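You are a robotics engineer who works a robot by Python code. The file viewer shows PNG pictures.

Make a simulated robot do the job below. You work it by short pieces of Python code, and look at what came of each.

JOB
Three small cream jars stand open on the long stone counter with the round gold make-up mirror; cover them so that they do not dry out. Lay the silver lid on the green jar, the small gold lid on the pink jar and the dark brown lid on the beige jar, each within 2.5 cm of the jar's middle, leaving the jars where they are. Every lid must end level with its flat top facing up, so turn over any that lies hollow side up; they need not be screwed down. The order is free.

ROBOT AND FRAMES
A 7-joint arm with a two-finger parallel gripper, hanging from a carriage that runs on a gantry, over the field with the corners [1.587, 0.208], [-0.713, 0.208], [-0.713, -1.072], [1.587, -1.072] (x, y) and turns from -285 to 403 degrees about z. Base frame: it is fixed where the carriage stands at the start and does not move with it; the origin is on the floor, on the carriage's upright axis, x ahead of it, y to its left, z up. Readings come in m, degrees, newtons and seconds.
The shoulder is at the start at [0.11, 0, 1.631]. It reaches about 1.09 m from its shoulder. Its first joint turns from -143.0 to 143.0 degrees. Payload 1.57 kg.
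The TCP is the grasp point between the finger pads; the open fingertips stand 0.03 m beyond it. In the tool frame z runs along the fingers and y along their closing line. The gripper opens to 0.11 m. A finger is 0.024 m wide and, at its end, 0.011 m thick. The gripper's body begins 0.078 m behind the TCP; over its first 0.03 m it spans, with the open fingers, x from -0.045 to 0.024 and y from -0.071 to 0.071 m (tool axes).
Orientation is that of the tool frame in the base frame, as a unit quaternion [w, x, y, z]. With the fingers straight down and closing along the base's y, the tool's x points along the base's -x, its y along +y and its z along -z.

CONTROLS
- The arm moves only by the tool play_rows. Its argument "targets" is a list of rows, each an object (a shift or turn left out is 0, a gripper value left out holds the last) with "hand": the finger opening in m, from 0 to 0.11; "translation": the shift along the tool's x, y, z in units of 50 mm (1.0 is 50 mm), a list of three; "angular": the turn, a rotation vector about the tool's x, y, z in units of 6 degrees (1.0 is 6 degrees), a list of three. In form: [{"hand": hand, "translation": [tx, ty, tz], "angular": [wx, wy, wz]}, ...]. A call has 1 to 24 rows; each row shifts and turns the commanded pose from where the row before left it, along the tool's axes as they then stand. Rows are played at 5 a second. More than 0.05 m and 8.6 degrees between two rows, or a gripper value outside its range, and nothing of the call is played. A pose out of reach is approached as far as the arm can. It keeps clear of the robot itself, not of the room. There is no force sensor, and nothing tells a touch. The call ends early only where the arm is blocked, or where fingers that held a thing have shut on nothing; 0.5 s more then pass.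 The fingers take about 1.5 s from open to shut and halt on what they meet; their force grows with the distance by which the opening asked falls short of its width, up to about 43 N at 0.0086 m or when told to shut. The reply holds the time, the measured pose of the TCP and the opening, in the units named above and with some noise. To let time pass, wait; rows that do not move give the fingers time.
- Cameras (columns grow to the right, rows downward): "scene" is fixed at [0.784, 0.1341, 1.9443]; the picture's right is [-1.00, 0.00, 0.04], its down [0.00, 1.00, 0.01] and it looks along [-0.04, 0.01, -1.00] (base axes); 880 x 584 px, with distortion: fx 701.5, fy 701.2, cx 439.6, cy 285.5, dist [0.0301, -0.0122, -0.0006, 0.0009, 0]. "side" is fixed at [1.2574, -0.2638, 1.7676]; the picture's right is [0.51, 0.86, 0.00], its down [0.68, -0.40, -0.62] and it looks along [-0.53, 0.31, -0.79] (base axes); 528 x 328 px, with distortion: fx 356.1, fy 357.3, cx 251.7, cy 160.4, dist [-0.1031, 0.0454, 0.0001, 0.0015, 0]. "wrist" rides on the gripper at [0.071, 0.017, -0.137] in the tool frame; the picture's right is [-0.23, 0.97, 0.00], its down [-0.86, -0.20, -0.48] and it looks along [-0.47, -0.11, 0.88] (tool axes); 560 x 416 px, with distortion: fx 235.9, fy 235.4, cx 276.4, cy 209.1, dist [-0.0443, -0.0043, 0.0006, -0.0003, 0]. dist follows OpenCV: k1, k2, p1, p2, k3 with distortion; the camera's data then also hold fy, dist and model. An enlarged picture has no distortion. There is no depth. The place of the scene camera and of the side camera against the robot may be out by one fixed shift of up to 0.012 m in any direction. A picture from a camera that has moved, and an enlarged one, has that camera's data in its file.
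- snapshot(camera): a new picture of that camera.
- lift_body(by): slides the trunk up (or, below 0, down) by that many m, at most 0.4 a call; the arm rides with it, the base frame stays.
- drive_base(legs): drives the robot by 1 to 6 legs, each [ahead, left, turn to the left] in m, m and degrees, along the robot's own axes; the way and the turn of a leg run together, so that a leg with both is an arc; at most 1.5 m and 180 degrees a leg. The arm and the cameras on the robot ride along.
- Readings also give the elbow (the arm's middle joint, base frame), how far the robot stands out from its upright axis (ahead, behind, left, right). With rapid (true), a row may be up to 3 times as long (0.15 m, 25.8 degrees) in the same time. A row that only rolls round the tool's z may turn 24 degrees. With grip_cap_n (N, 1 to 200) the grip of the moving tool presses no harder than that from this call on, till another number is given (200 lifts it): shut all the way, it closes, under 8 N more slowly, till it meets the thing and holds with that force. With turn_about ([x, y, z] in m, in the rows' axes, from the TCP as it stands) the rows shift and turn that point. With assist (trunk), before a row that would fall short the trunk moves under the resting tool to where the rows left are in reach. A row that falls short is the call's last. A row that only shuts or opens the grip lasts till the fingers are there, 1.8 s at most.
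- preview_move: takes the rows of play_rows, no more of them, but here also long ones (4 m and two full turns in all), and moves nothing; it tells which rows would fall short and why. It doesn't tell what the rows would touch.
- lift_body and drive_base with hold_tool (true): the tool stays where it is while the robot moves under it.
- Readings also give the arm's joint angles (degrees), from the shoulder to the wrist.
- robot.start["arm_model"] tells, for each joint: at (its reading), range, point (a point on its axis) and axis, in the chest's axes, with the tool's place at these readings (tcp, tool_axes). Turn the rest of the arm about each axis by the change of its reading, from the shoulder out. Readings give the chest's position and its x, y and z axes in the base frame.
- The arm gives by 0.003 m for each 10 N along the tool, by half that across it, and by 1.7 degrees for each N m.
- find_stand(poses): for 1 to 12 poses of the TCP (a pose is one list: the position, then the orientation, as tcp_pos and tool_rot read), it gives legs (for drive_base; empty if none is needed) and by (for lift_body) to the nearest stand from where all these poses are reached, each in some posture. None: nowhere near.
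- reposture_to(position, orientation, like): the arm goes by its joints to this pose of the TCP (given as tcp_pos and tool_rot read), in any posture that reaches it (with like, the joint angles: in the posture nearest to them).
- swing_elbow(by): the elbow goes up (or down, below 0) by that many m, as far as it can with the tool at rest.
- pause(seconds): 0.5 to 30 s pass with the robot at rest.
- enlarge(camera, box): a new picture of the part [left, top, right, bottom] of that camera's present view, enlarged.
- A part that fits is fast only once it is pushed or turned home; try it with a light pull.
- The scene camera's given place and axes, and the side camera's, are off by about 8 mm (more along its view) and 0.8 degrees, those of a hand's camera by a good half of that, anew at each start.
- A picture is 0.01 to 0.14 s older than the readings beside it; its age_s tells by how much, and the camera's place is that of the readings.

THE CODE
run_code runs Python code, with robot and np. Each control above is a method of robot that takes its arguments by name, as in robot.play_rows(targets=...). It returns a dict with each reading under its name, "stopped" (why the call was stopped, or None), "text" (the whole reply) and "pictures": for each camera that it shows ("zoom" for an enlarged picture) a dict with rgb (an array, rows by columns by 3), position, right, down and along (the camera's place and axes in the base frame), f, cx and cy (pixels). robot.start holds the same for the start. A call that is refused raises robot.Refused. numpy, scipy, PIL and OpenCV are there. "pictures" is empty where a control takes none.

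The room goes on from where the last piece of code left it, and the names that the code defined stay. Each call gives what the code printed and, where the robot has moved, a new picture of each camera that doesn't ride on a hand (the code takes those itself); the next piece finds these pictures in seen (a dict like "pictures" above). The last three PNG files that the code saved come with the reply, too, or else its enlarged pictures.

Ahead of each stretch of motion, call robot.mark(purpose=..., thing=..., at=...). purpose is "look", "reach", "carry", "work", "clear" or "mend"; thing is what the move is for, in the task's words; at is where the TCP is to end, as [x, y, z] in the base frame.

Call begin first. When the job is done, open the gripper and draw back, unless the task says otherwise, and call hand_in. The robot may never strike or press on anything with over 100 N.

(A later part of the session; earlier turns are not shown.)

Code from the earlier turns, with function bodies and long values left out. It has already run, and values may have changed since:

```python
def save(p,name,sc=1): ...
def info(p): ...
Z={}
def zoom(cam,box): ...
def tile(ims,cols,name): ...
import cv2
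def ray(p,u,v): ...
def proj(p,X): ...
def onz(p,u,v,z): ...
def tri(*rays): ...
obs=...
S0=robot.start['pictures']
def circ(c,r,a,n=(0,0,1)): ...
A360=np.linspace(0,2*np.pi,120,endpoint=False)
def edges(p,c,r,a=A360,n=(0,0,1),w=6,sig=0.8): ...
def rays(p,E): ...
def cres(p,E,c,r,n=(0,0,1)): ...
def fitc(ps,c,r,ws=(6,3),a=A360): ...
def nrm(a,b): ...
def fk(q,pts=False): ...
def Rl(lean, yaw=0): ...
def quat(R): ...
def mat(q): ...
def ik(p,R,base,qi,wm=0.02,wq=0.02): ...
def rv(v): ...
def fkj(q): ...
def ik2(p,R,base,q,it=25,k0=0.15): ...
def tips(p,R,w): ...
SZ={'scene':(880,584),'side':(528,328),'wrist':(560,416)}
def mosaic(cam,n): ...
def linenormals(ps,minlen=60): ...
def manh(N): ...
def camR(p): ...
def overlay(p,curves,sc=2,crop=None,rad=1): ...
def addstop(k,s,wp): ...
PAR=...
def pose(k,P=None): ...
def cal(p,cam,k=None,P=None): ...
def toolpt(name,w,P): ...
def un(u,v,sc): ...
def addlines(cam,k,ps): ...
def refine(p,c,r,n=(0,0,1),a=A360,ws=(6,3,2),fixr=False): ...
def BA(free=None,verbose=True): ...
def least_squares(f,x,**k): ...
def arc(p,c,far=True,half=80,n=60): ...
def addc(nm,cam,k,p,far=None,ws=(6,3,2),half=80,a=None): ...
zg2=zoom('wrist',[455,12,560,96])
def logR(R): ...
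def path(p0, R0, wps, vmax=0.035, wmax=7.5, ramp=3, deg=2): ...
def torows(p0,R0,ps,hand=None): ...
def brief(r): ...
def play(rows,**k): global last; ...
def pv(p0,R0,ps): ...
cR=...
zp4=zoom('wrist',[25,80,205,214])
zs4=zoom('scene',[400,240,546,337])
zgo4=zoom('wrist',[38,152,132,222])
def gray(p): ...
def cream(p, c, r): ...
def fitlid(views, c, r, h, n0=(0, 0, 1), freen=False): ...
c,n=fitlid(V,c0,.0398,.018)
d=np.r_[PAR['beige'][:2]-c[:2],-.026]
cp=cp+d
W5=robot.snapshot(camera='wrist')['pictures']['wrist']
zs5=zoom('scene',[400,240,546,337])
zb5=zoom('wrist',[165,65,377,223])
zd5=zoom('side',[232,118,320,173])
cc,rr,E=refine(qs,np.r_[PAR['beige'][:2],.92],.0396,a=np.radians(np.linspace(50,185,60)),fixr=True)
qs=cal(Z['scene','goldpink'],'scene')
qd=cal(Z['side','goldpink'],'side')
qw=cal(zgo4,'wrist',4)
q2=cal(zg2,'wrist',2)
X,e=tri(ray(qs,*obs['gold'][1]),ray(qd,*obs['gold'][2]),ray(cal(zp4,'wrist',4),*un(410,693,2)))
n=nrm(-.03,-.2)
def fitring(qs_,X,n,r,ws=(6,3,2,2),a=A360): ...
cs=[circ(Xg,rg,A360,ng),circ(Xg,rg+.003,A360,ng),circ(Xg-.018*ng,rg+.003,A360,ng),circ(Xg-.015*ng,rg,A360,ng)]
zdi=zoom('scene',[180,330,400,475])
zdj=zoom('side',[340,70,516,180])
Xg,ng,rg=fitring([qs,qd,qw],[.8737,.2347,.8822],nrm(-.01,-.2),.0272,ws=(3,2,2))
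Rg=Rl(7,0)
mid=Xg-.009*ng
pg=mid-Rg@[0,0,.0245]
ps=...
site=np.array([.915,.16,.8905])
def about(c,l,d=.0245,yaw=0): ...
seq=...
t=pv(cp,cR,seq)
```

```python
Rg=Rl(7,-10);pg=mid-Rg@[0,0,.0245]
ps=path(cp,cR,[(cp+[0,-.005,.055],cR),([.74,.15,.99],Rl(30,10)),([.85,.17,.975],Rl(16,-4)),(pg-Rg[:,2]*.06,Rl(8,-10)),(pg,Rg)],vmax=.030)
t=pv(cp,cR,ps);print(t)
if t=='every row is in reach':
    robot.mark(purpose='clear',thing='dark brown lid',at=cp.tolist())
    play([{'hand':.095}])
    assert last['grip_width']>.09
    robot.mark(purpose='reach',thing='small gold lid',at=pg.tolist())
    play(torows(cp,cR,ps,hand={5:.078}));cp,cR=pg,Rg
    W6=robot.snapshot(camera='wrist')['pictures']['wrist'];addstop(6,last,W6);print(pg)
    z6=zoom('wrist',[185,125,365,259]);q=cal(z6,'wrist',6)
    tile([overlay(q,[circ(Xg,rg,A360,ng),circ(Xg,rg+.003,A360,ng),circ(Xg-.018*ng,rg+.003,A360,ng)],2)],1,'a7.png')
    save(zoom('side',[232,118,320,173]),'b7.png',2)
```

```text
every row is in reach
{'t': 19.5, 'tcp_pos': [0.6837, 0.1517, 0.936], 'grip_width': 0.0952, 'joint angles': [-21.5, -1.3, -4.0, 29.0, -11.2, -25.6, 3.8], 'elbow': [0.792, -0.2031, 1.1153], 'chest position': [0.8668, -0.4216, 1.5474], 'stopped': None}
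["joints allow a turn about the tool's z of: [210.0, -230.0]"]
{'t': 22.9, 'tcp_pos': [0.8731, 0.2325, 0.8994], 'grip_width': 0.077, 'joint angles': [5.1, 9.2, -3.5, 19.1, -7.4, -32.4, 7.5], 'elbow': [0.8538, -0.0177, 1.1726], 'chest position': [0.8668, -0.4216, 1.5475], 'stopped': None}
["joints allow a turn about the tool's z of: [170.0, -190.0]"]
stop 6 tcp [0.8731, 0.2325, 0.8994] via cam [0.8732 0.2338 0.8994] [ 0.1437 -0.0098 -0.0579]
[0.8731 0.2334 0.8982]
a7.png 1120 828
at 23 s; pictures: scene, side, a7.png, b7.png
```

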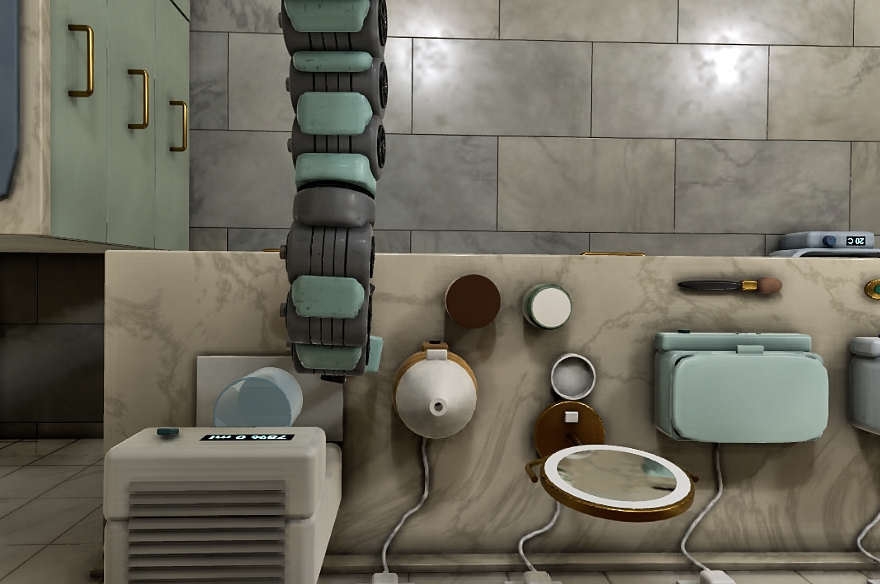

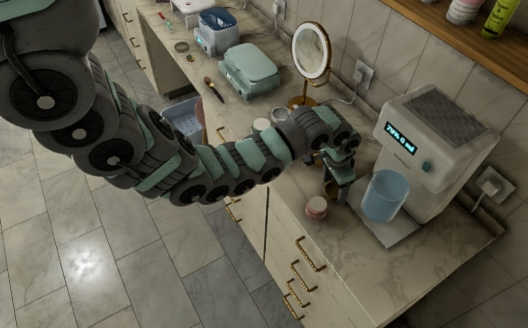

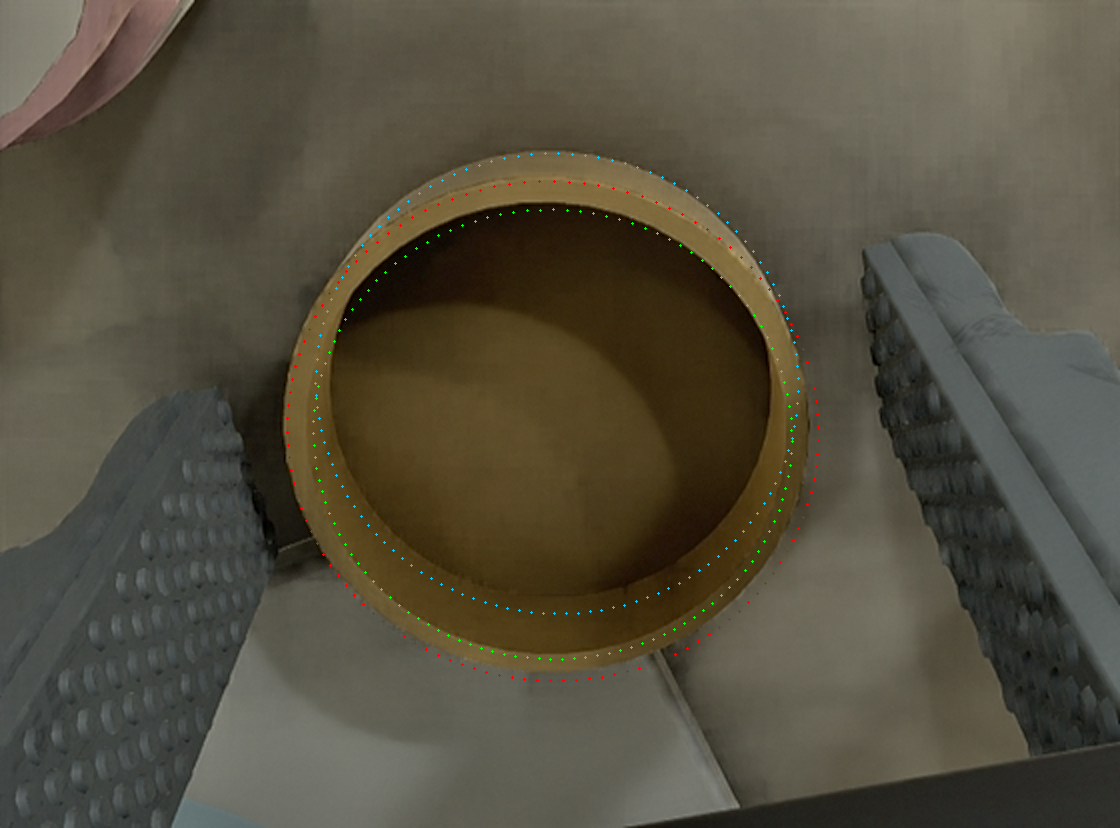

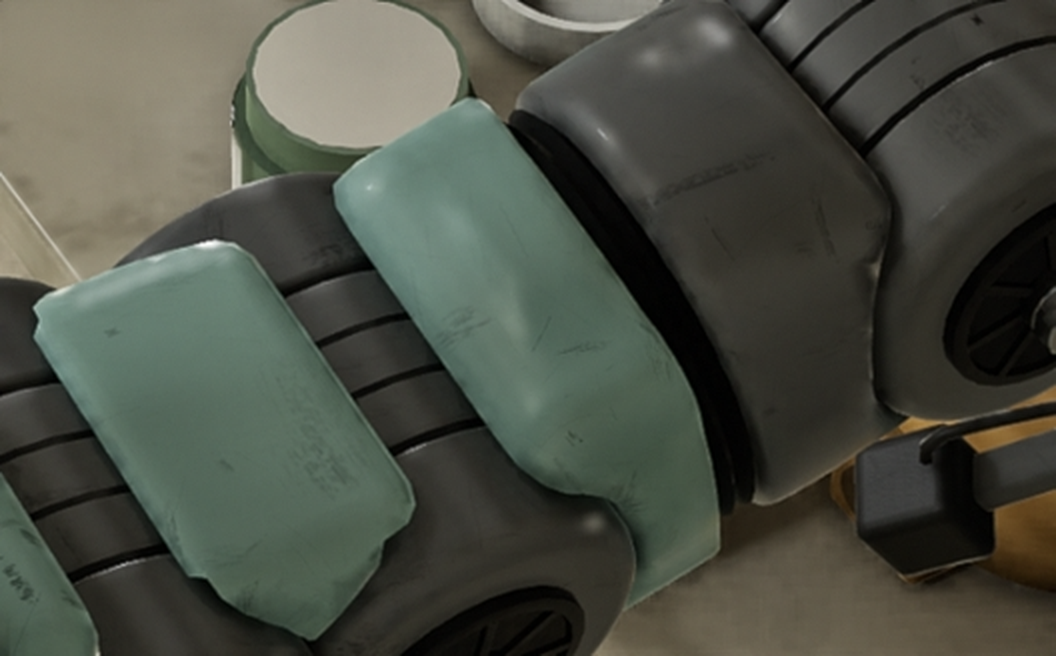

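```python
save(W6,'a8.png',2)
zd6=zoom('side',[270,165,366,225]);save(zd6,'b8.png',2)
zs6=zoom('scene',[330,250,510,370]);save(zs6,'c8.png',1)
print(last['text'])
```

```text
t: 22.9
tcp_pos: [0.8731, 0.2325, 0.8994]
tool_rot: [0.048, -0.641, 0.765, 0.038]
grip_width: 0.077
joint angles: [5.1, 9.2, -3.5, 19.1, -7.4, -32.4, 7.5]
elbow: [0.8538, -0.0177, 1.1726]
joints allow a turn about the tool's z of: [170.0, -190.0]
trunk travel left (down, up): [-0.484, 0.111]
robot x, y, heading: [0.8654, -0.4229, 91.0]
stands out: [0.692, 0.14, 0.124, 0.1]
chest position: [0.8668, -0.4216, 1.5475]
chest axes: [[-0.0191, 0.9998, 0.0], [-0.9998, -0.0191, 0.0], [0.0, 0.0, 1.0]]
at 23 s; pictures: a8.png, b8.png, c8.png
```

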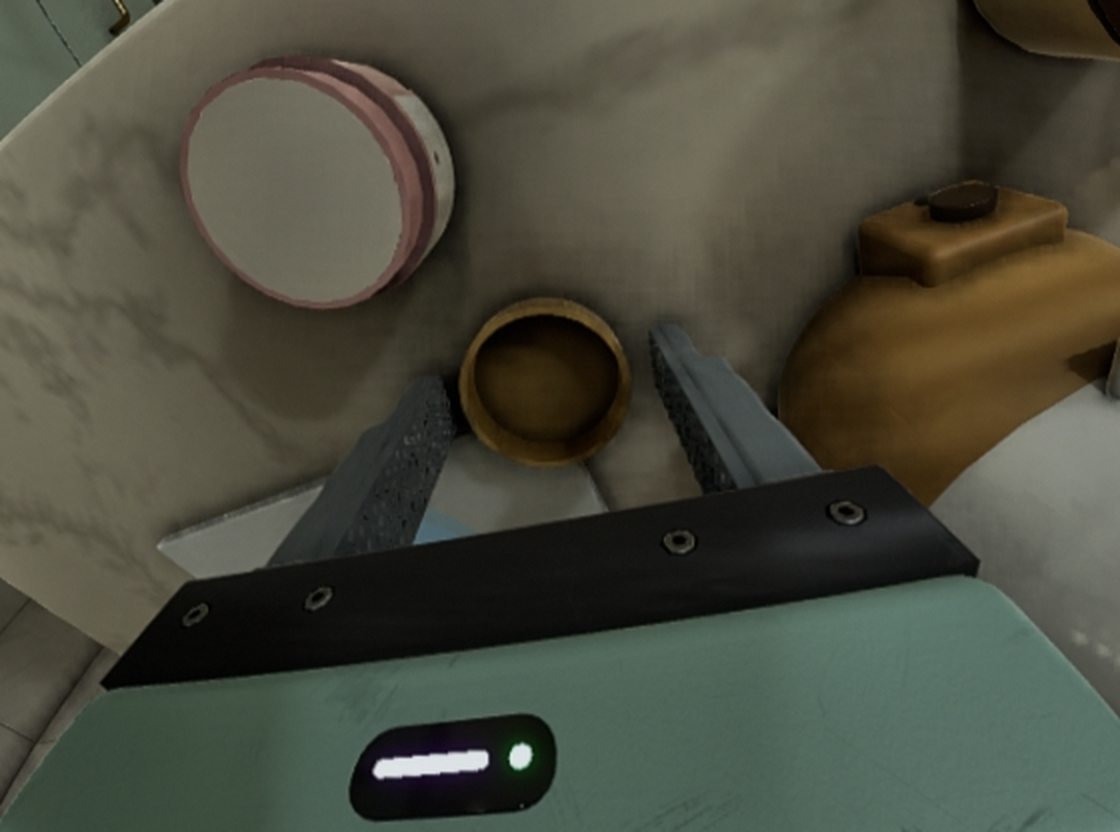

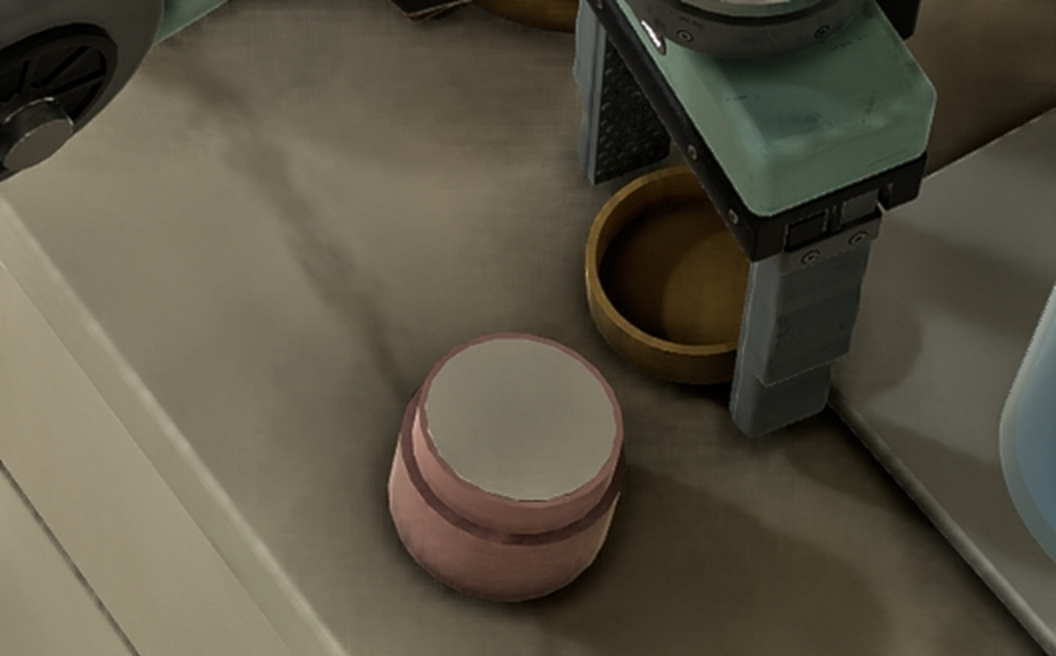

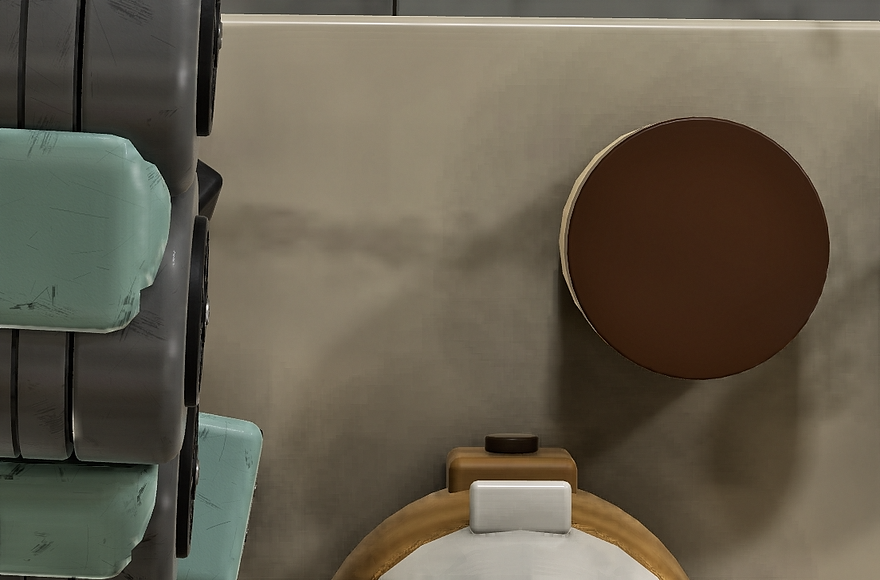

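```python
zp6=zoom('wrist',[70,15,270,164]);qw=cal(zp6,'wrist',6);qd=cal(zd6,'side')
c0=onz(qd,*un(521,418,2),PAR['pink'][2]);print('side',c0)
Ew=cream(qw,c0,.0247);Ed=cream(qd,c0,.0247)
s=least_squares(lambda x:np.r_[cres(qw,Ew,x[:3],x[3]),cres(qd,Ed,x[:3],x[3])],np.r_[c0,.0247]);pink2=s.x;print('now',pink2,'shift',pink2-PAR['pink'])
def unwrap(p,c,r,z0=.86,z1=.895):
    a=np.radians(np.arange(90,360,.25));zz=np.linspace(z1,z0,160);A,ZZ=np.meshgrid(a,zz)
    P=proj(p,np.c_[c[0]+r*np.cos(A).ravel(),c[1]+r*np.sin(A).ravel(),ZZ.ravel()]).reshape(*A.shape,2).astype('float32')
    im=cv2.remap(np.asarray(p['rgb']).astype('uint8'),P[...,0],P[...,1],cv2.INTER_LINEAR)
    for d in range(90,360,10): cv2.line(im,((d-90)*4,150),((d-90)*4,160),(0,255,0));(d%30==0) and cv2.putText(im,str(d),((d-90)*4,145),0,.4,(0,255,0))
    return im
tile([unwrap(cal(zp4,'wrist',4),PAR['pink'],.0295),unwrap(qw,pink2,.0295)],1,'a9.png')
qs=cal(zs6,'scene');print('brown lid',refine(qs,np.r_[PAR['beige'][:2],.92],.0396,a=np.radians(np.linspace(70,270,60)))[:2])
for p,R in ps:
    T=tips(p,R,.095);print(np.round(p,3),'+x finger',np.round(T[:4].mean(0),3),'-x finger',np.round(T[4:].mean(0),3))
a=np.asarray(S0['scene']['rgb']).astype(float);b=np.asarray(robot.snapshot(camera='scene')['pictures']['scene']['rgb']).astype(float)
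tile([np.clip(128+2*(b-a),0,255)],1,'b9.png');save(zp6,'c9.png',2)
```

```text
side [0.8997 0.1507 0.9062]
[0.8996 0.1499 0.0244] 116
[0.8996 0.1508 0.0246] 113
now [0.8995 0.1503 0.9066 0.0245] shift [ 0.0921 -0.0069  0.0003 -0.0004]
a9.png 1080 160
brown lid (array([0.6823, 0.1598, 0.92  ]), np.float64(0.040043988839414665))
[0.685 0.15  0.941] +x finger [0.732 0.181 0.916] -x finger [0.63  0.153 0.916]
[0.686 0.149 0.955] +x finger [0.733 0.179 0.93 ] -x finger [0.631 0.152 0.93 ]
[0.693 0.148 0.978] +x finger [0.74  0.177 0.953] -x finger [0.637 0.151 0.953]
[0.716 0.148 0.99 ] +x finger [0.764 0.175 0.965] -x finger [0.661 0.153 0.965]
[0.744 0.152 0.988] +x finger [0.794 0.174 0.962] -x finger [0.69  0.158 0.962]
[0.773 0.156 0.985] +x finger [0.824 0.174 0.958] -x finger [0.718 0.164 0.959]
[0.801 0.161 0.982] +x finger [0.853 0.175 0.954] -x finger [0.747 0.17  0.954]
[0.828 0.169 0.977] +x finger [0.881 0.177 0.948] -x finger [0.775 0.18  0.949]
[0.851 0.184 0.971] +x finger [0.905 0.187 0.942] -x finger [0.799 0.196 0.942]
[0.864 0.207 0.962] +x finger [0.918 0.205 0.932] -x finger [0.813 0.22  0.933]
[0.87  0.223 0.94 ] +x finger [0.923 0.219 0.91 ] -x finger [0.819 0.237 0.91 ]
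[0.872 0.23  0.917] +x finger [0.925 0.225 0.887] -x finger [0.821 0.243 0.887]
[0.873 0.233 0.903] +x finger [0.926 0.227 0.873] -x finger [0.821 0.246 0.873]
[0.873 0.233 0.898] +x finger [0.926 0.228 0.868] -x finger [0.822 0.246 0.868]
b9.png 880 584
at 23 s; pictures: a9.png, b9.png, c9.png
```

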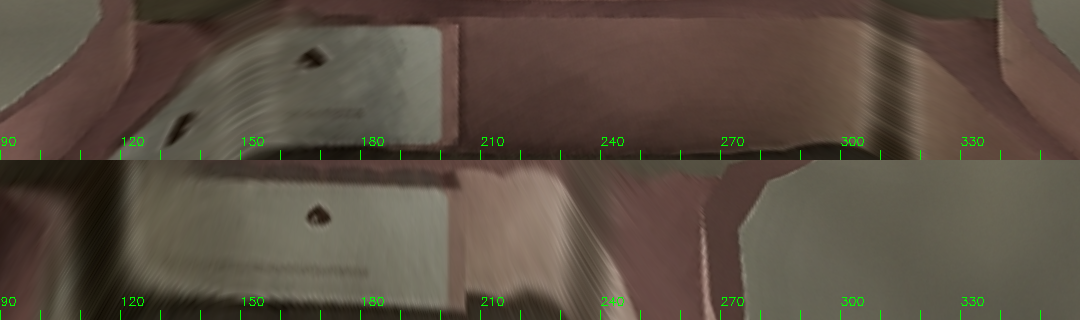

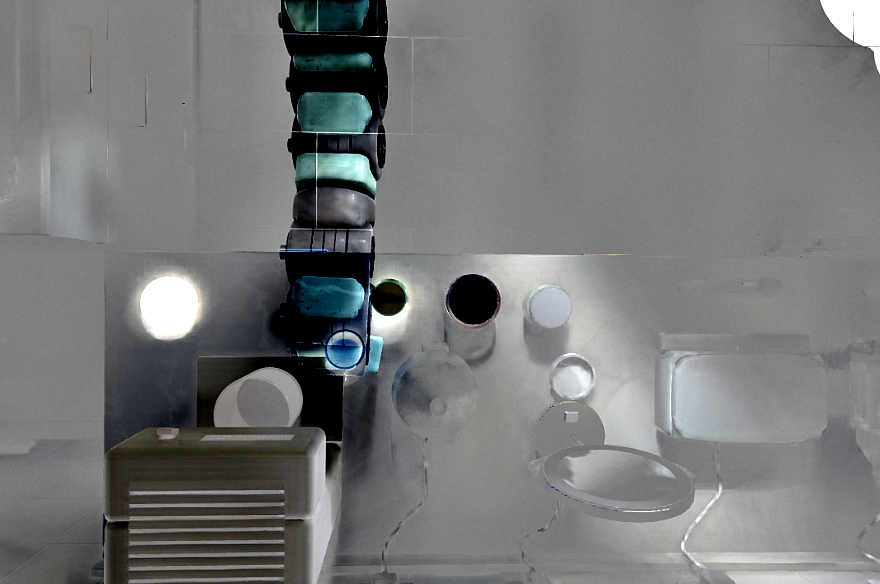

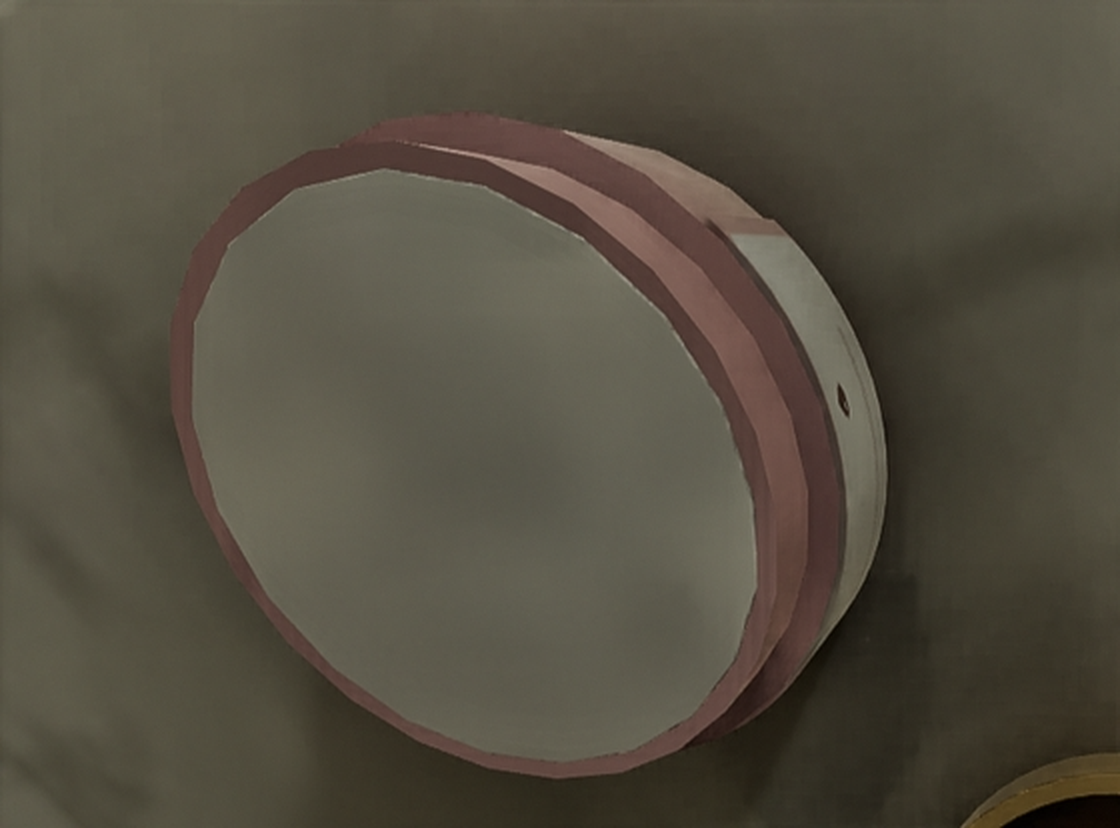

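```python
play([{'hand':0.}],grip_cap_n=15)
W7=robot.snapshot(camera='wrist')['pictures']['wrist'];addstop(7,last,W7)
z7=zoom('wrist',[205,130,345,234]);q=cal(z7,'wrist',7);zd7=zoom('side',[290,165,378,220]);qd=cal(zd7,'side')
def fitcyl(views,c,n,r,h=.018,ws=(7,3,2),wn=.003,c_prior=.02):
    # c: middle of the flat top, n: its outward normal. views: (picture, depth below top, radius, angles)
    c=np.array(c,float);n=np.array(n,float);c00=c.copy()
    for w in ws:
        Es=[edges(p,c-d*n,rr,a=a,n=n,w=w*(.6 if p['rgb'].shape[1]==528 else 1)) for p,d,rr,a in views];e=circ([0,0,0],1,np.array([0,np.pi/2]),n)
        def g(x):
            m=n+x[3:]@e;m/=np.linalg.norm(m)
            return np.concatenate([cres(p,E,c+x[:3]-d*m,rr,m) for (p,d,rr,a),E in zip(views,Es) if len(E)]+[x[3:]*wn,(c+x[:3]-c00)*c_prior])
        s=least_squares(g,np.zeros(5),loss='cauchy',f_scale=.0003,x_scale='jac');c=c+s.x[:3];n=n+s.x[3:]@e;n/=np.linalg.norm(n)
    print('lid top',c,'n',n,'res mm',round(np.median(abs(s.fun))*1000,2));return c,n
def lidcurves(c,n,r,h=.018): return [circ(c-h*n,r-.003,A360,n),circ(c-h*n,r,A360,n),circ(c,r,A360,n)]
c7,n7=fitcyl([(q,.018,.027,A360),(q,.018,.030,A360),(qd,.018,.027,A360)],Xg-.018*ng+[0,-.0005,-.001],-ng,.030,ws=(4,3,2))
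tile([overlay(q,lidcurves(c7,n7,.03),2)],1,'a10.png');tile([overlay(qd,lidcurves(c7,n7,.03),2)],1,'b10.png')
t,R=pose(7);print('in hand',R.T@(c7-.009*n7-t),R.T@n7)
```

```text
{'t': 24.8, 'tcp_pos': [0.873, 0.2326, 0.8994], 'grip_width': 0.0587, 'joint angles': [5.1, 9.2, -3.5, 19.1, -7.4, -32.4, 7.5], 'elbow': [0.8538, -0.0177, 1.1726], 'chest position': [0.8668, -0.4216, 1.5475], 'stopped': None}
["joints allow a turn about the tool's z of: [170.0, -190.0]"]
stop 7 tcp [0.873, 0.2326, 0.8994] via cam [0.8731 0.234  0.8994] [ 0.1499 -0.0125 -0.0535]
lid top [0.874  0.2368 0.8654] n [ 0.0641  0.1736 -0.9827] res mm 0.15
a10.png 1120 828
b10.png 1056 656
in hand [0.0012 0.     0.0253] [-0.0582 -0.0295  0.9979]
at 25 s; pictures: scene, side, a10.png, b10.png
```

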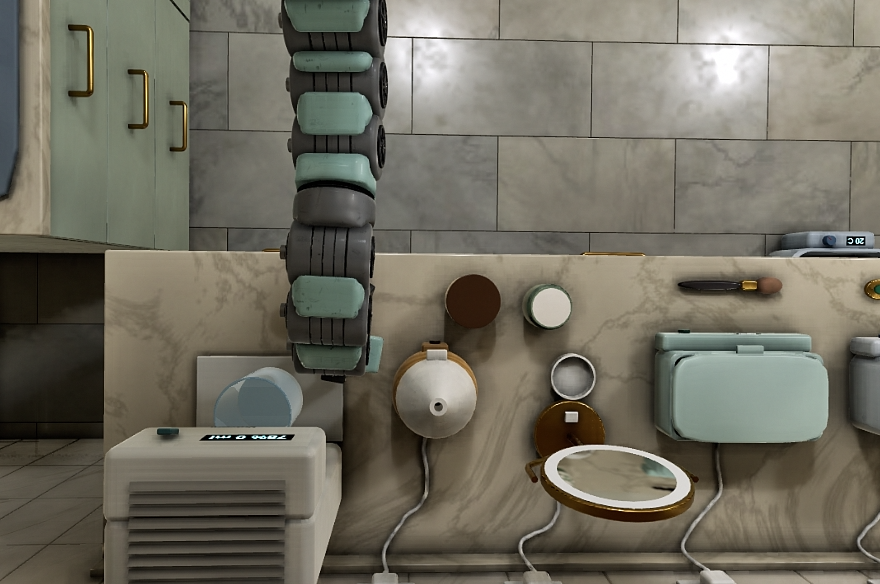

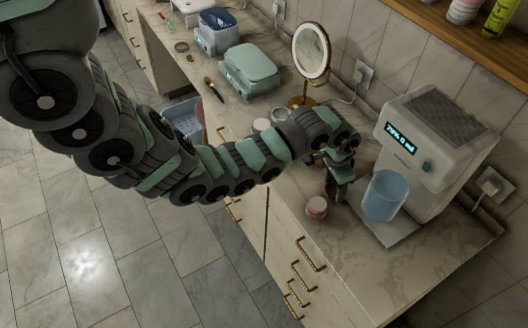

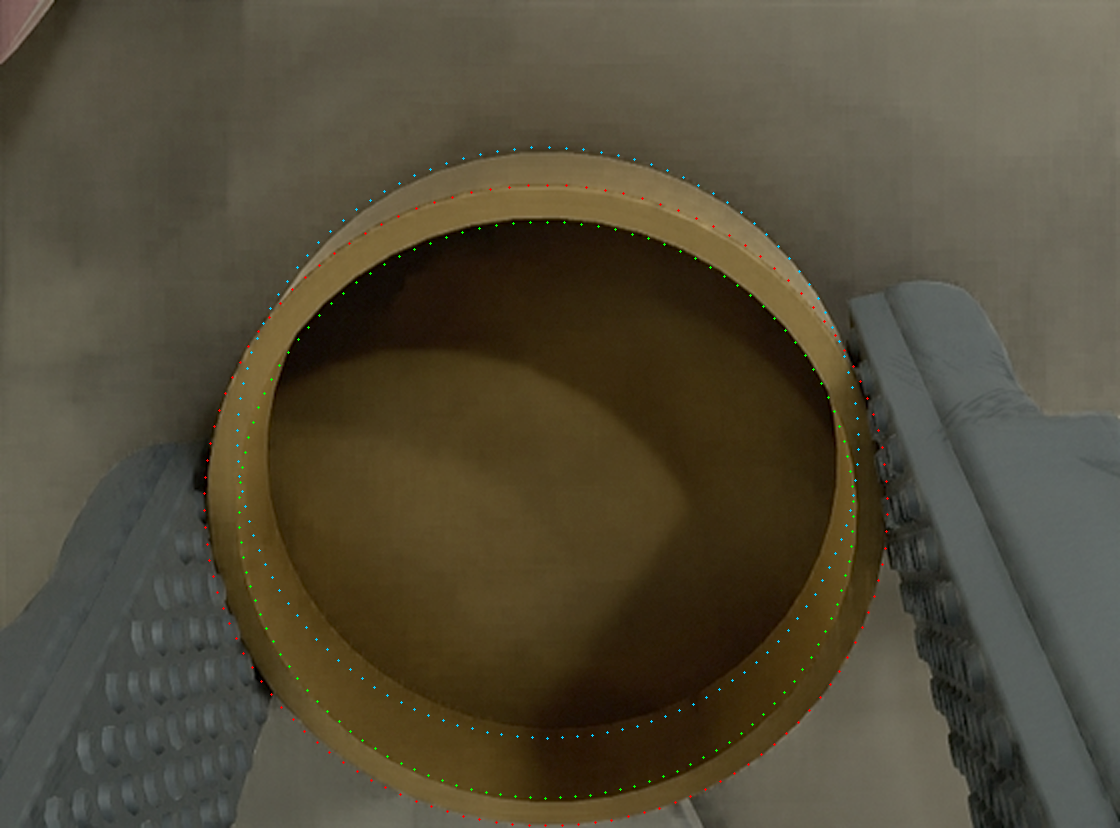

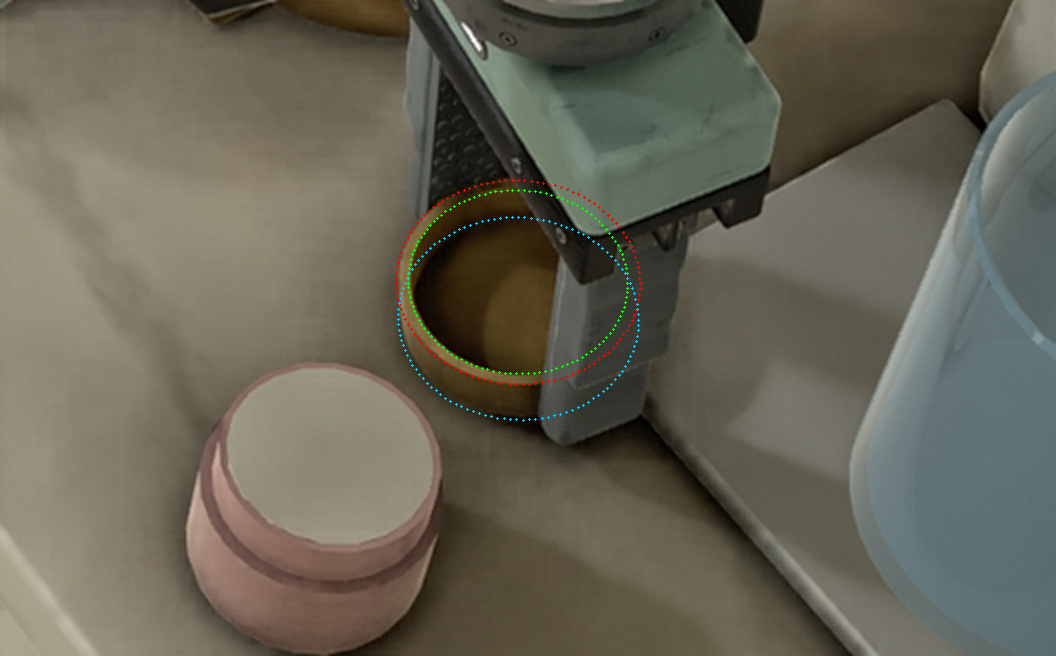

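```python
def boxpts(lo,hi,n=5):
    g=[np.linspace(a,b,n) for a,b in zip(lo,hi)];return np.array(np.meshgrid(*g)).reshape(3,-1).T
def handpts(w,lid=None):
    H={'finger':np.r_[boxpts([-.012,w/2,-.078],[.012,w/2+.017,.008],6),boxpts([-.012,-w/2-.017,-.078],[.012,-w/2,.008],6),boxpts([-.012,w/2,.01],[.012,w/2+.011,.03],3),boxpts([-.012,-w/2-.011,.01],[.012,-w/2,.03],3)],
    'body':np.r_[boxpts([-.026,-.064,-.125],[.026,.064,-.078],7),boxpts([-.046,-.02,-.125],[-.024,.02,-.078],3)],
    'cam':boxpts([.05,-.005,-.175],[.105,.042,-.12],4),'wrist':np.r_[boxpts([-.045,-.05,-.16],[.045,.05,-.125],4),boxpts([-.055,-.07,-.27],[.055,.07,-.16],5)]}
    if lid: 
        c,n,r=lid;H['lid']=np.r_[circ(c+.009*n,r,A360[::4],n),circ(c-.009*n,r,A360[::4],n)]
    return H
OB={'pink':('c',.8995,.1503,.030,.907),'beige':('c',.682,.159,.04,.921),'green':('c',.567,.168,.034,.921),'cup':('c',.988,.305,.053,1.003),'diff':('c',.738,.295,.068,.97),'diff2':('c',.738,.295,.04,1.02),'mbase':('c',.53,.364,.054,.885),
'disp':('b',[.875,.30,1.06],[1.1,.55,1.24]),'box':('b',[.17,.208,.8],[.415,.37,.96]),'mirror':('b',[.43,.345,1.0],[.63,.40,1.21]),'counter':('b',[0,.088,0],[1.23,.6,.86]),'handles':('b',[0,.072,0],[1.23,.6,.81]),'brush':('b',[.2,.13,.8],[.365,.15,.88])}
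def dist(o,X):
    if o[0]=='c': a=np.hypot(X[:,0]-o[1],X[:,1]-o[2])-o[3];b=X[:,2]-o[4];return np.where((a>0)&(b>0),np.hypot(a,b),np.maximum(a,b))
    d=np.maximum(np.array(o[1])-X,X-np.array(o[2]));return np.linalg.norm(np.maximum(d,0),axis=1)+np.minimum(d.max(1),0)
def clear(ps,w,lid=None,lim=.04):
    H=handpts(w,lid);out=[]
    for on,o in OB.items():
        for hn,h in H.items():
            d=[dist(o,p+h@R.T).min() for p,R in ps];i=int(np.argmin(d))
            if d[i]<lim: out.append('%s-%s %.0f@%d'%(hn,on,d[i]*1000,i))
    print(len(ps),'rows;',', '.join(out))
def pathc(p0,R0,off,wps,**k):
    return [(c-R@off,R) for c,R in path(p0+R0@off,R0,[(np.array(c,float),R) for c,R in wps],**k)]
off=R.T@(c7-.009*n7-t);nin=R.T@n7;lean=90+np.degrees(np.arctan2(nin[0],nin[2]));print(lean)
YW=-14;site=np.array([1.005,.15,.86+.030+.001]);c0=cp+cR@off
ps=pathc(cp,cR,off,[(c0+[0,-.008,.065],Rl(14,-10)),([.905,.185,.975],Rl(42,-11)),([1.0,.15,.965],Rl(76,YW)),(site+[0,0,.035],Rl(lean,YW)),(site,Rl(lean,YW))],vmax=.028,wmax=7)
clear(ps,.06,(off,nin,.03))
seq=ps[::-1][::2][::-1]+[about(site,45,yaw=YW),about(site,0,.02,YW),about(site+[-.02,0,.06],30,.02,YW),about([.9,.15,.935],90,.02,-5),about([.9,.15,.905],90,.02,-5)]
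print(pv(cp,cR,seq))
```

```text
86.66445691716835
17 rows; finger-pink 26@14, lid-pink 20@3, body-cup 31@0, finger-diff 32@0, body-diff 20@0, wrist-disp 34@0, finger-counter 11@0, body-counter 27@16, lid-counter 1@16
every row is in reach
at 25 s; pictures: scene, side
```

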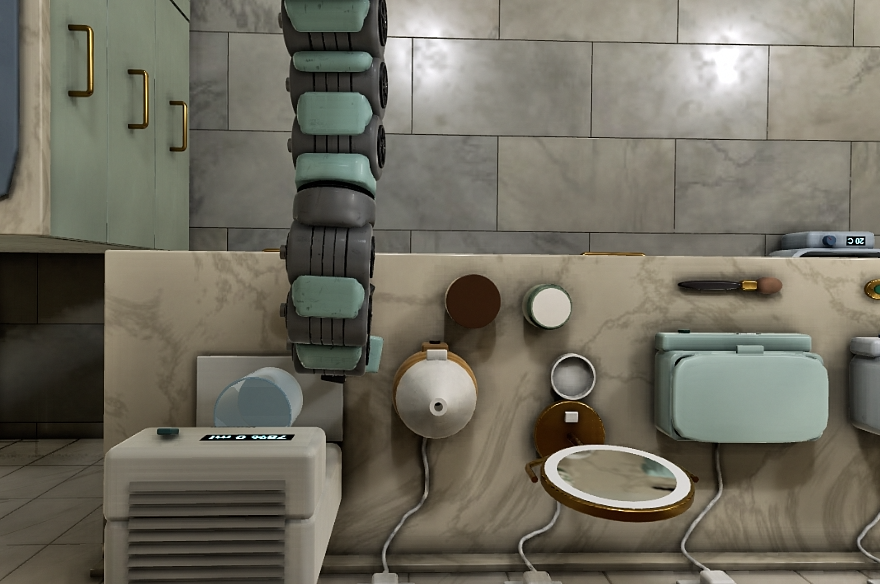

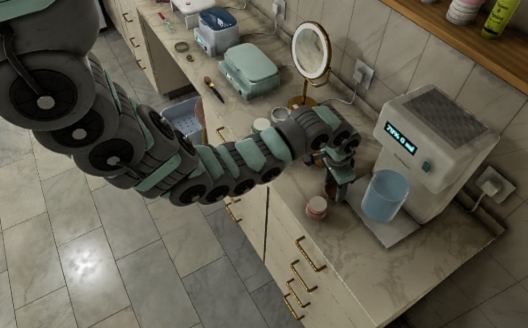

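```python
site=np.array([1.01,.15,.8905])
ps=pathc(cp,cR,off,[(c0+[0,-.005,.08],Rl(15,-10)),([.905,.19,.985],Rl(42,-11)),([1.005,.15,.975],Rl(76,YW)),(site+[0,0,.035],Rl(lean,YW)),(site,Rl(lean,YW))],vmax=.026,wmax=7,ramp=4)
clear(ps,.06,(off,nin,.03));t=pv(cp,cR,ps);print(t)
if t=='every row is in reach':
    robot.mark(purpose='work',thing='small gold lid',at=ps[-1][0].tolist())
    play(torows(cp,cR,ps));cp,cR=ps[-1];print(cp)
    W8=robot.snapshot(camera='wrist')['pictures']['wrist'];addstop(8,last,W8)
    def zat(cam,X,k=None,w=None):
        W,H=SZ[cam];w=w or W/6;h=w*H/W;base=S0[cam];u,v=proj(cal(base,cam,k),X)[0]
        l=int(np.clip(u-w/2,0,W-w));tp=int(np.clip(v-h/2,0,H-h));return cal(zoom(cam,[l,tp,int(l+w),int(tp+h)]),cam,k)
    t,R=pose(8);cm=t+R@off;nn=R@nin;print(cm,nn)
    qw=zat('wrist',cm,8,220);qs=zat('scene',cm);qd=zat('side',cm)
    for nm,q,s in (('a',qw,2),('b',qs,1),('c',qd,2)): tile([overlay(q,lidcurves(cm+.009*nn,nn,.03),s)],1,nm+'11.png')
```

```text
19 rows; finger-pink 31@15, lid-pink 25@2, body-cup 30@0, wrist-cup 39@0, finger-diff 32@0, body-diff 19@0, wrist-disp 33@0, finger-counter 10@0, body-counter 27@18, lid-counter 0@18
every row is in reach
{'t': 29.0, 'tcp_pos': [1.0034, 0.1272, 0.8932], 'grip_width': 0.0585, 'joint angles': [17.2, -3.3, 1.7, 14.2, -2.6, 13.3, 5.2], 'elbow': [0.8825, -0.3008, 1.0408], 'chest position': [0.866, -0.4208, 1.5457], 'stopped': None}
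["joints allow a turn about the tool's z of: [190.0, -200.0]"]
[1.0039 0.1256 0.8932]
stop 8 tcp [1.0034, 0.1272, 0.8932] via cam [1.004  0.1269 0.8943] [ 0.0394 -0.0047 -0.0727]
[1.0097 0.1514 0.8911] [0.27   0.9629 0.0009]
a11.png 1120 828
b11.png 880 580
c11.png 1056 656
at 29 s; pictures: scene, side, a11.png, b11.png, c11.png
```

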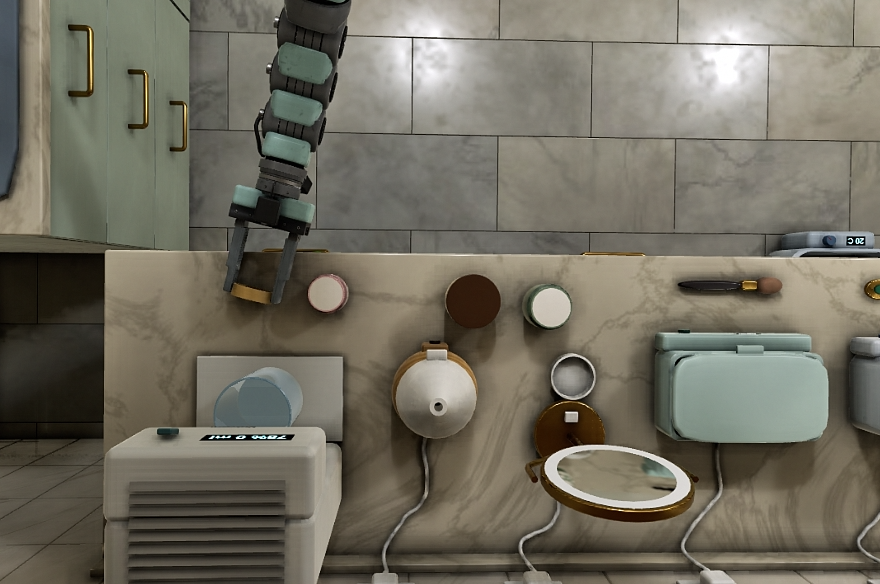

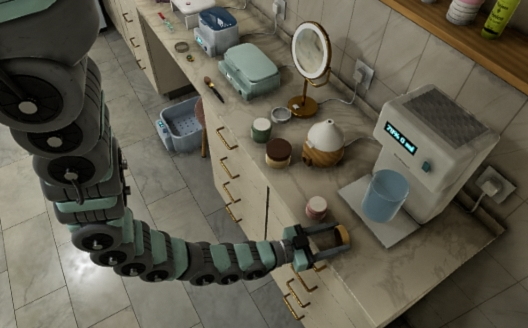

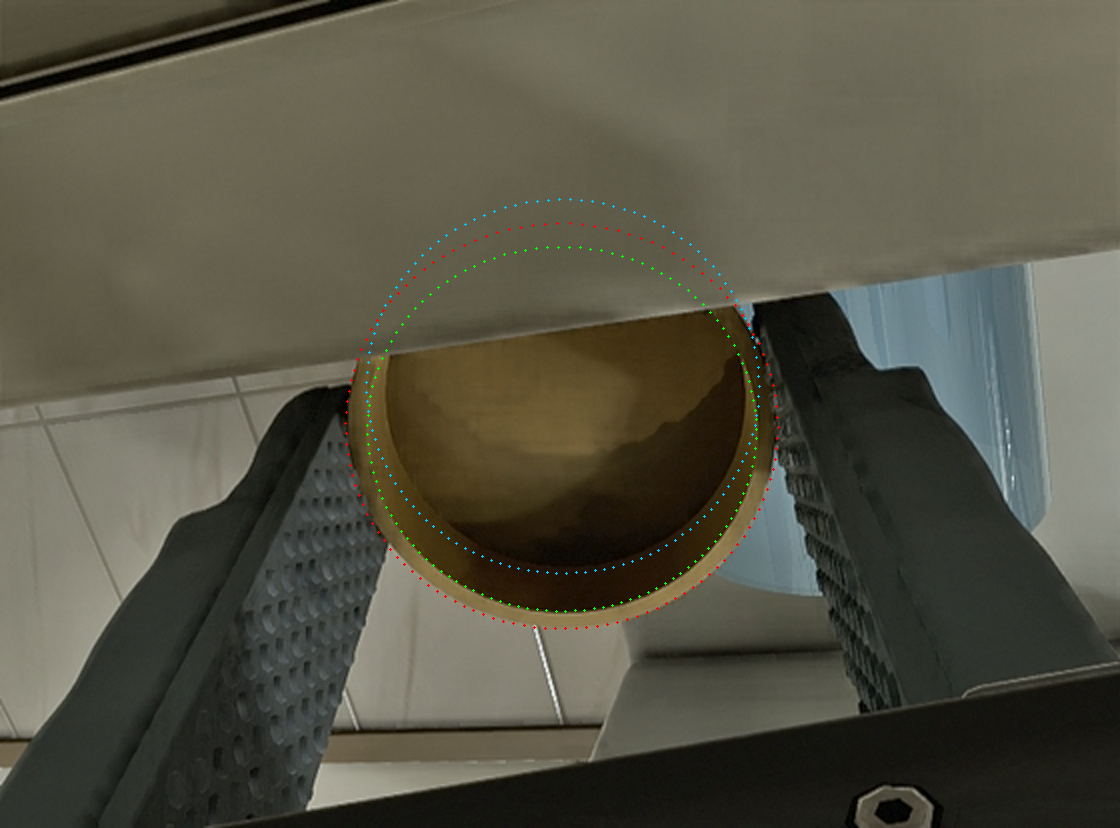

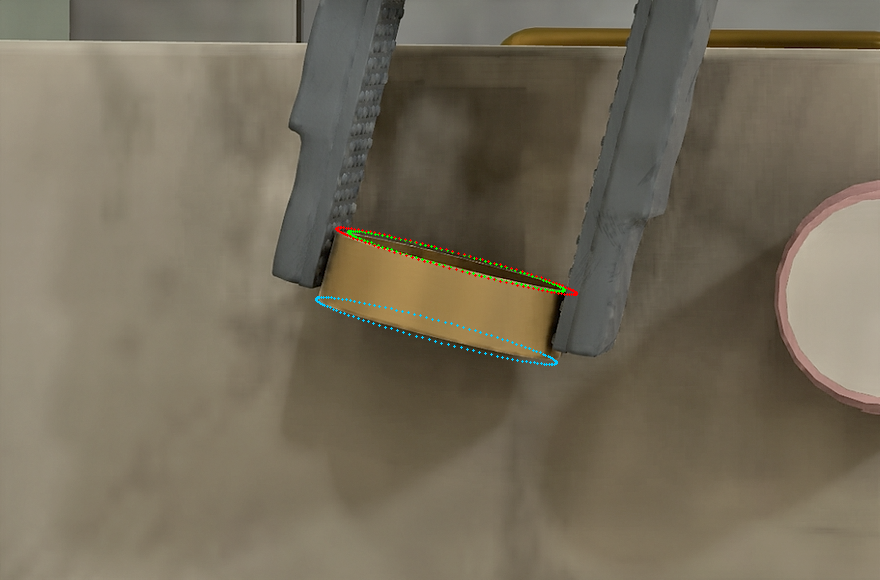

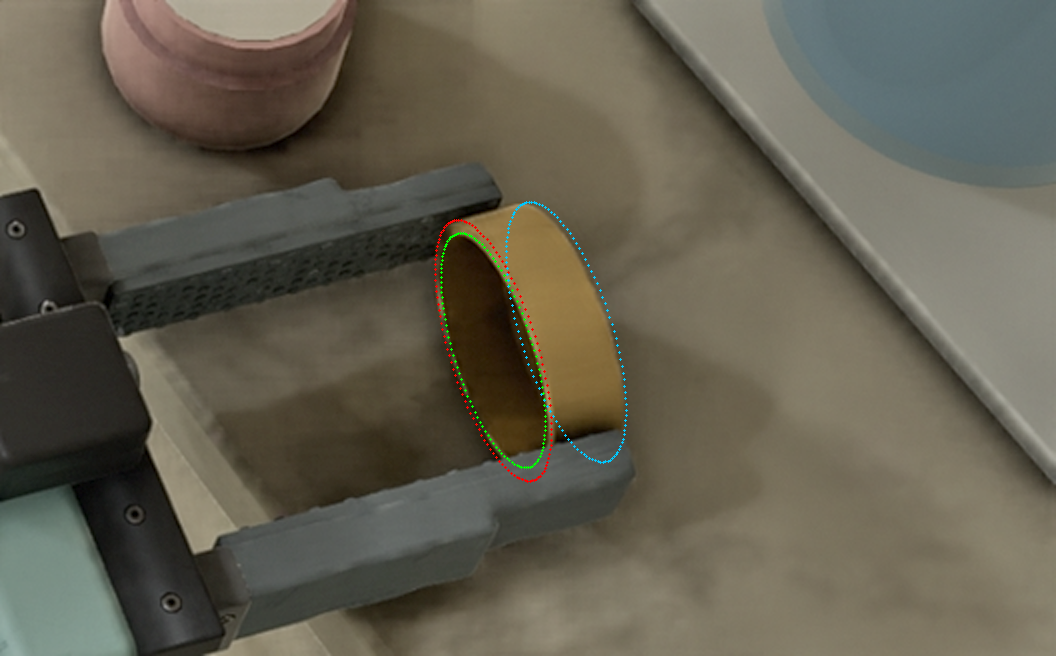

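```python
p1=cp-[0,0,.0013]
play(torows(cp,cR,[(p1,cR)])+[{'hand':.078}]);cp=p1
W9=robot.snapshot(camera='wrist')['pictures']['wrist'];addstop(9,last,W9)
cm=cm-[0,0,.001]
qw=zat('wrist',cm,9,220);qs=zat('scene',cm);qd=zat('side',cm)
for nm,q,s in (('b',qs,1),('c',qd,2)): tile([overlay(q,lidcurves(cm+.009*nn,nn,.03),s)],1,nm+'12.png')
qp=zat('scene',pink2[:3]);Ep=cream(qp,pink2[:3],.0245);qpd=zat('side',pink2[:3]);Epd=cream(qpd,pink2[:3],.0245)
```

```text
{'t': 29.8, 'tcp_pos': [1.0036, 0.1276, 0.8921], 'grip_width': 0.0777, 'joint angles': [17.1, -3.2, 1.7, 14.1, -2.6, 13.4, 5.2], 'elbow': [0.8866, -0.2965, 1.0415], 'chest position': [0.866, -0.4208, 1.5456], 'stopped': None}
["joints allow a turn about the tool's z of: [190.0, -200.0]"]
stop 9 tcp [1.0036, 0.1276, 0.8921] via cam [1.005  0.1272 0.8906] [ 0.1616 -0.0435 -0.2791]
b12.png 880 580
c12.png 1056 656
[0.8996 0.1507 0.0246] 98
[0.9    0.1503 0.0247] 105
at 30 s; pictures: scene, side, b12.png, c12.png
```

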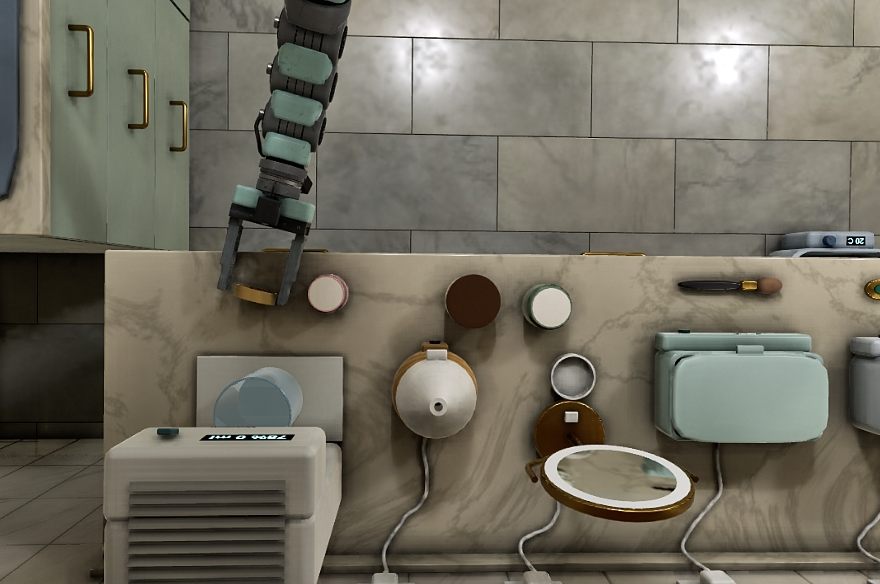

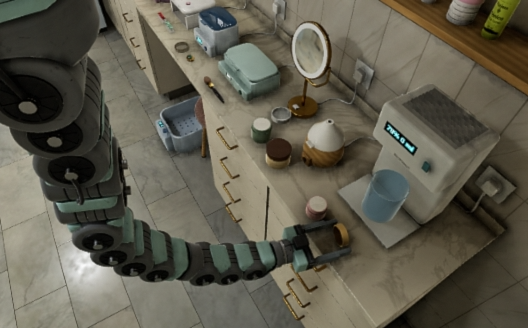

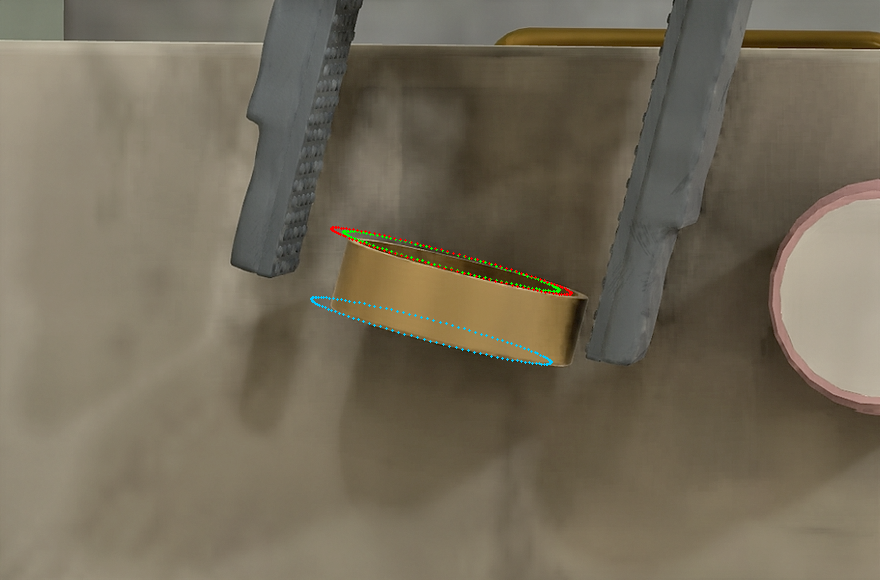

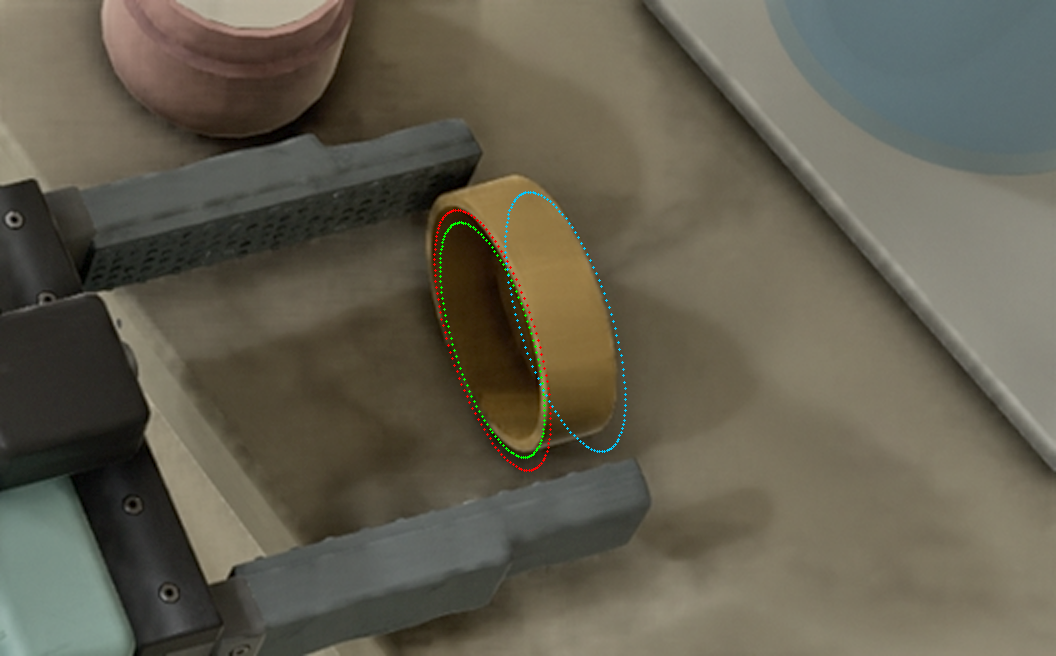

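```python
qw=zat('wrist',cm,9,220);qs=zat('scene',cm);qd=zat('side',cm)
n0=cR[:,2]*[1,1,0];n0/=np.linalg.norm(n0);g=cm+.0045*cR[:,1]
def vis(p,c,n,r,near,m=.25):
    # angles of a circle that lie on the camera's side (near) or far side of the axis
    P=circ(c,r,A360,n)-c;d=p['position']-c;d=d-n*(d@n);s=P@d/np.linalg.norm(d)/r
    return A360[s>m] if near else A360[s<-m]
up=A360[circ(g,1,A360,n0)[:,2]-g[2]>-.2]
c9,n9=fitcyl([(qw,.018,.027,up),(qw,.018,.030,up),(qd,.018,.027,A360),(qd,.0004,.0298,vis(qd,g,n0,.03,True)),(qs,.0004,.0298,vis(qs,g,n0,.03,True))],g+.009*n0,n0,.03,ws=(4,3,2),wn=.02)
for nm,q,s in (('a',qw,2),('b',qs,1),('c',qd,2)): tile([overlay(q,lidcurves(c9,n9,.03),s)],1,nm+'13.png')
```

```text
lid top [1.0078 0.1618 0.8895] n [ 0.2462  0.9692 -0.0004] res mm 0.18
a13.png 1120 828
b13.png 880 580
c13.png 1056 656
at 30 s; pictures: a13.png, b13.png, c13.png
```

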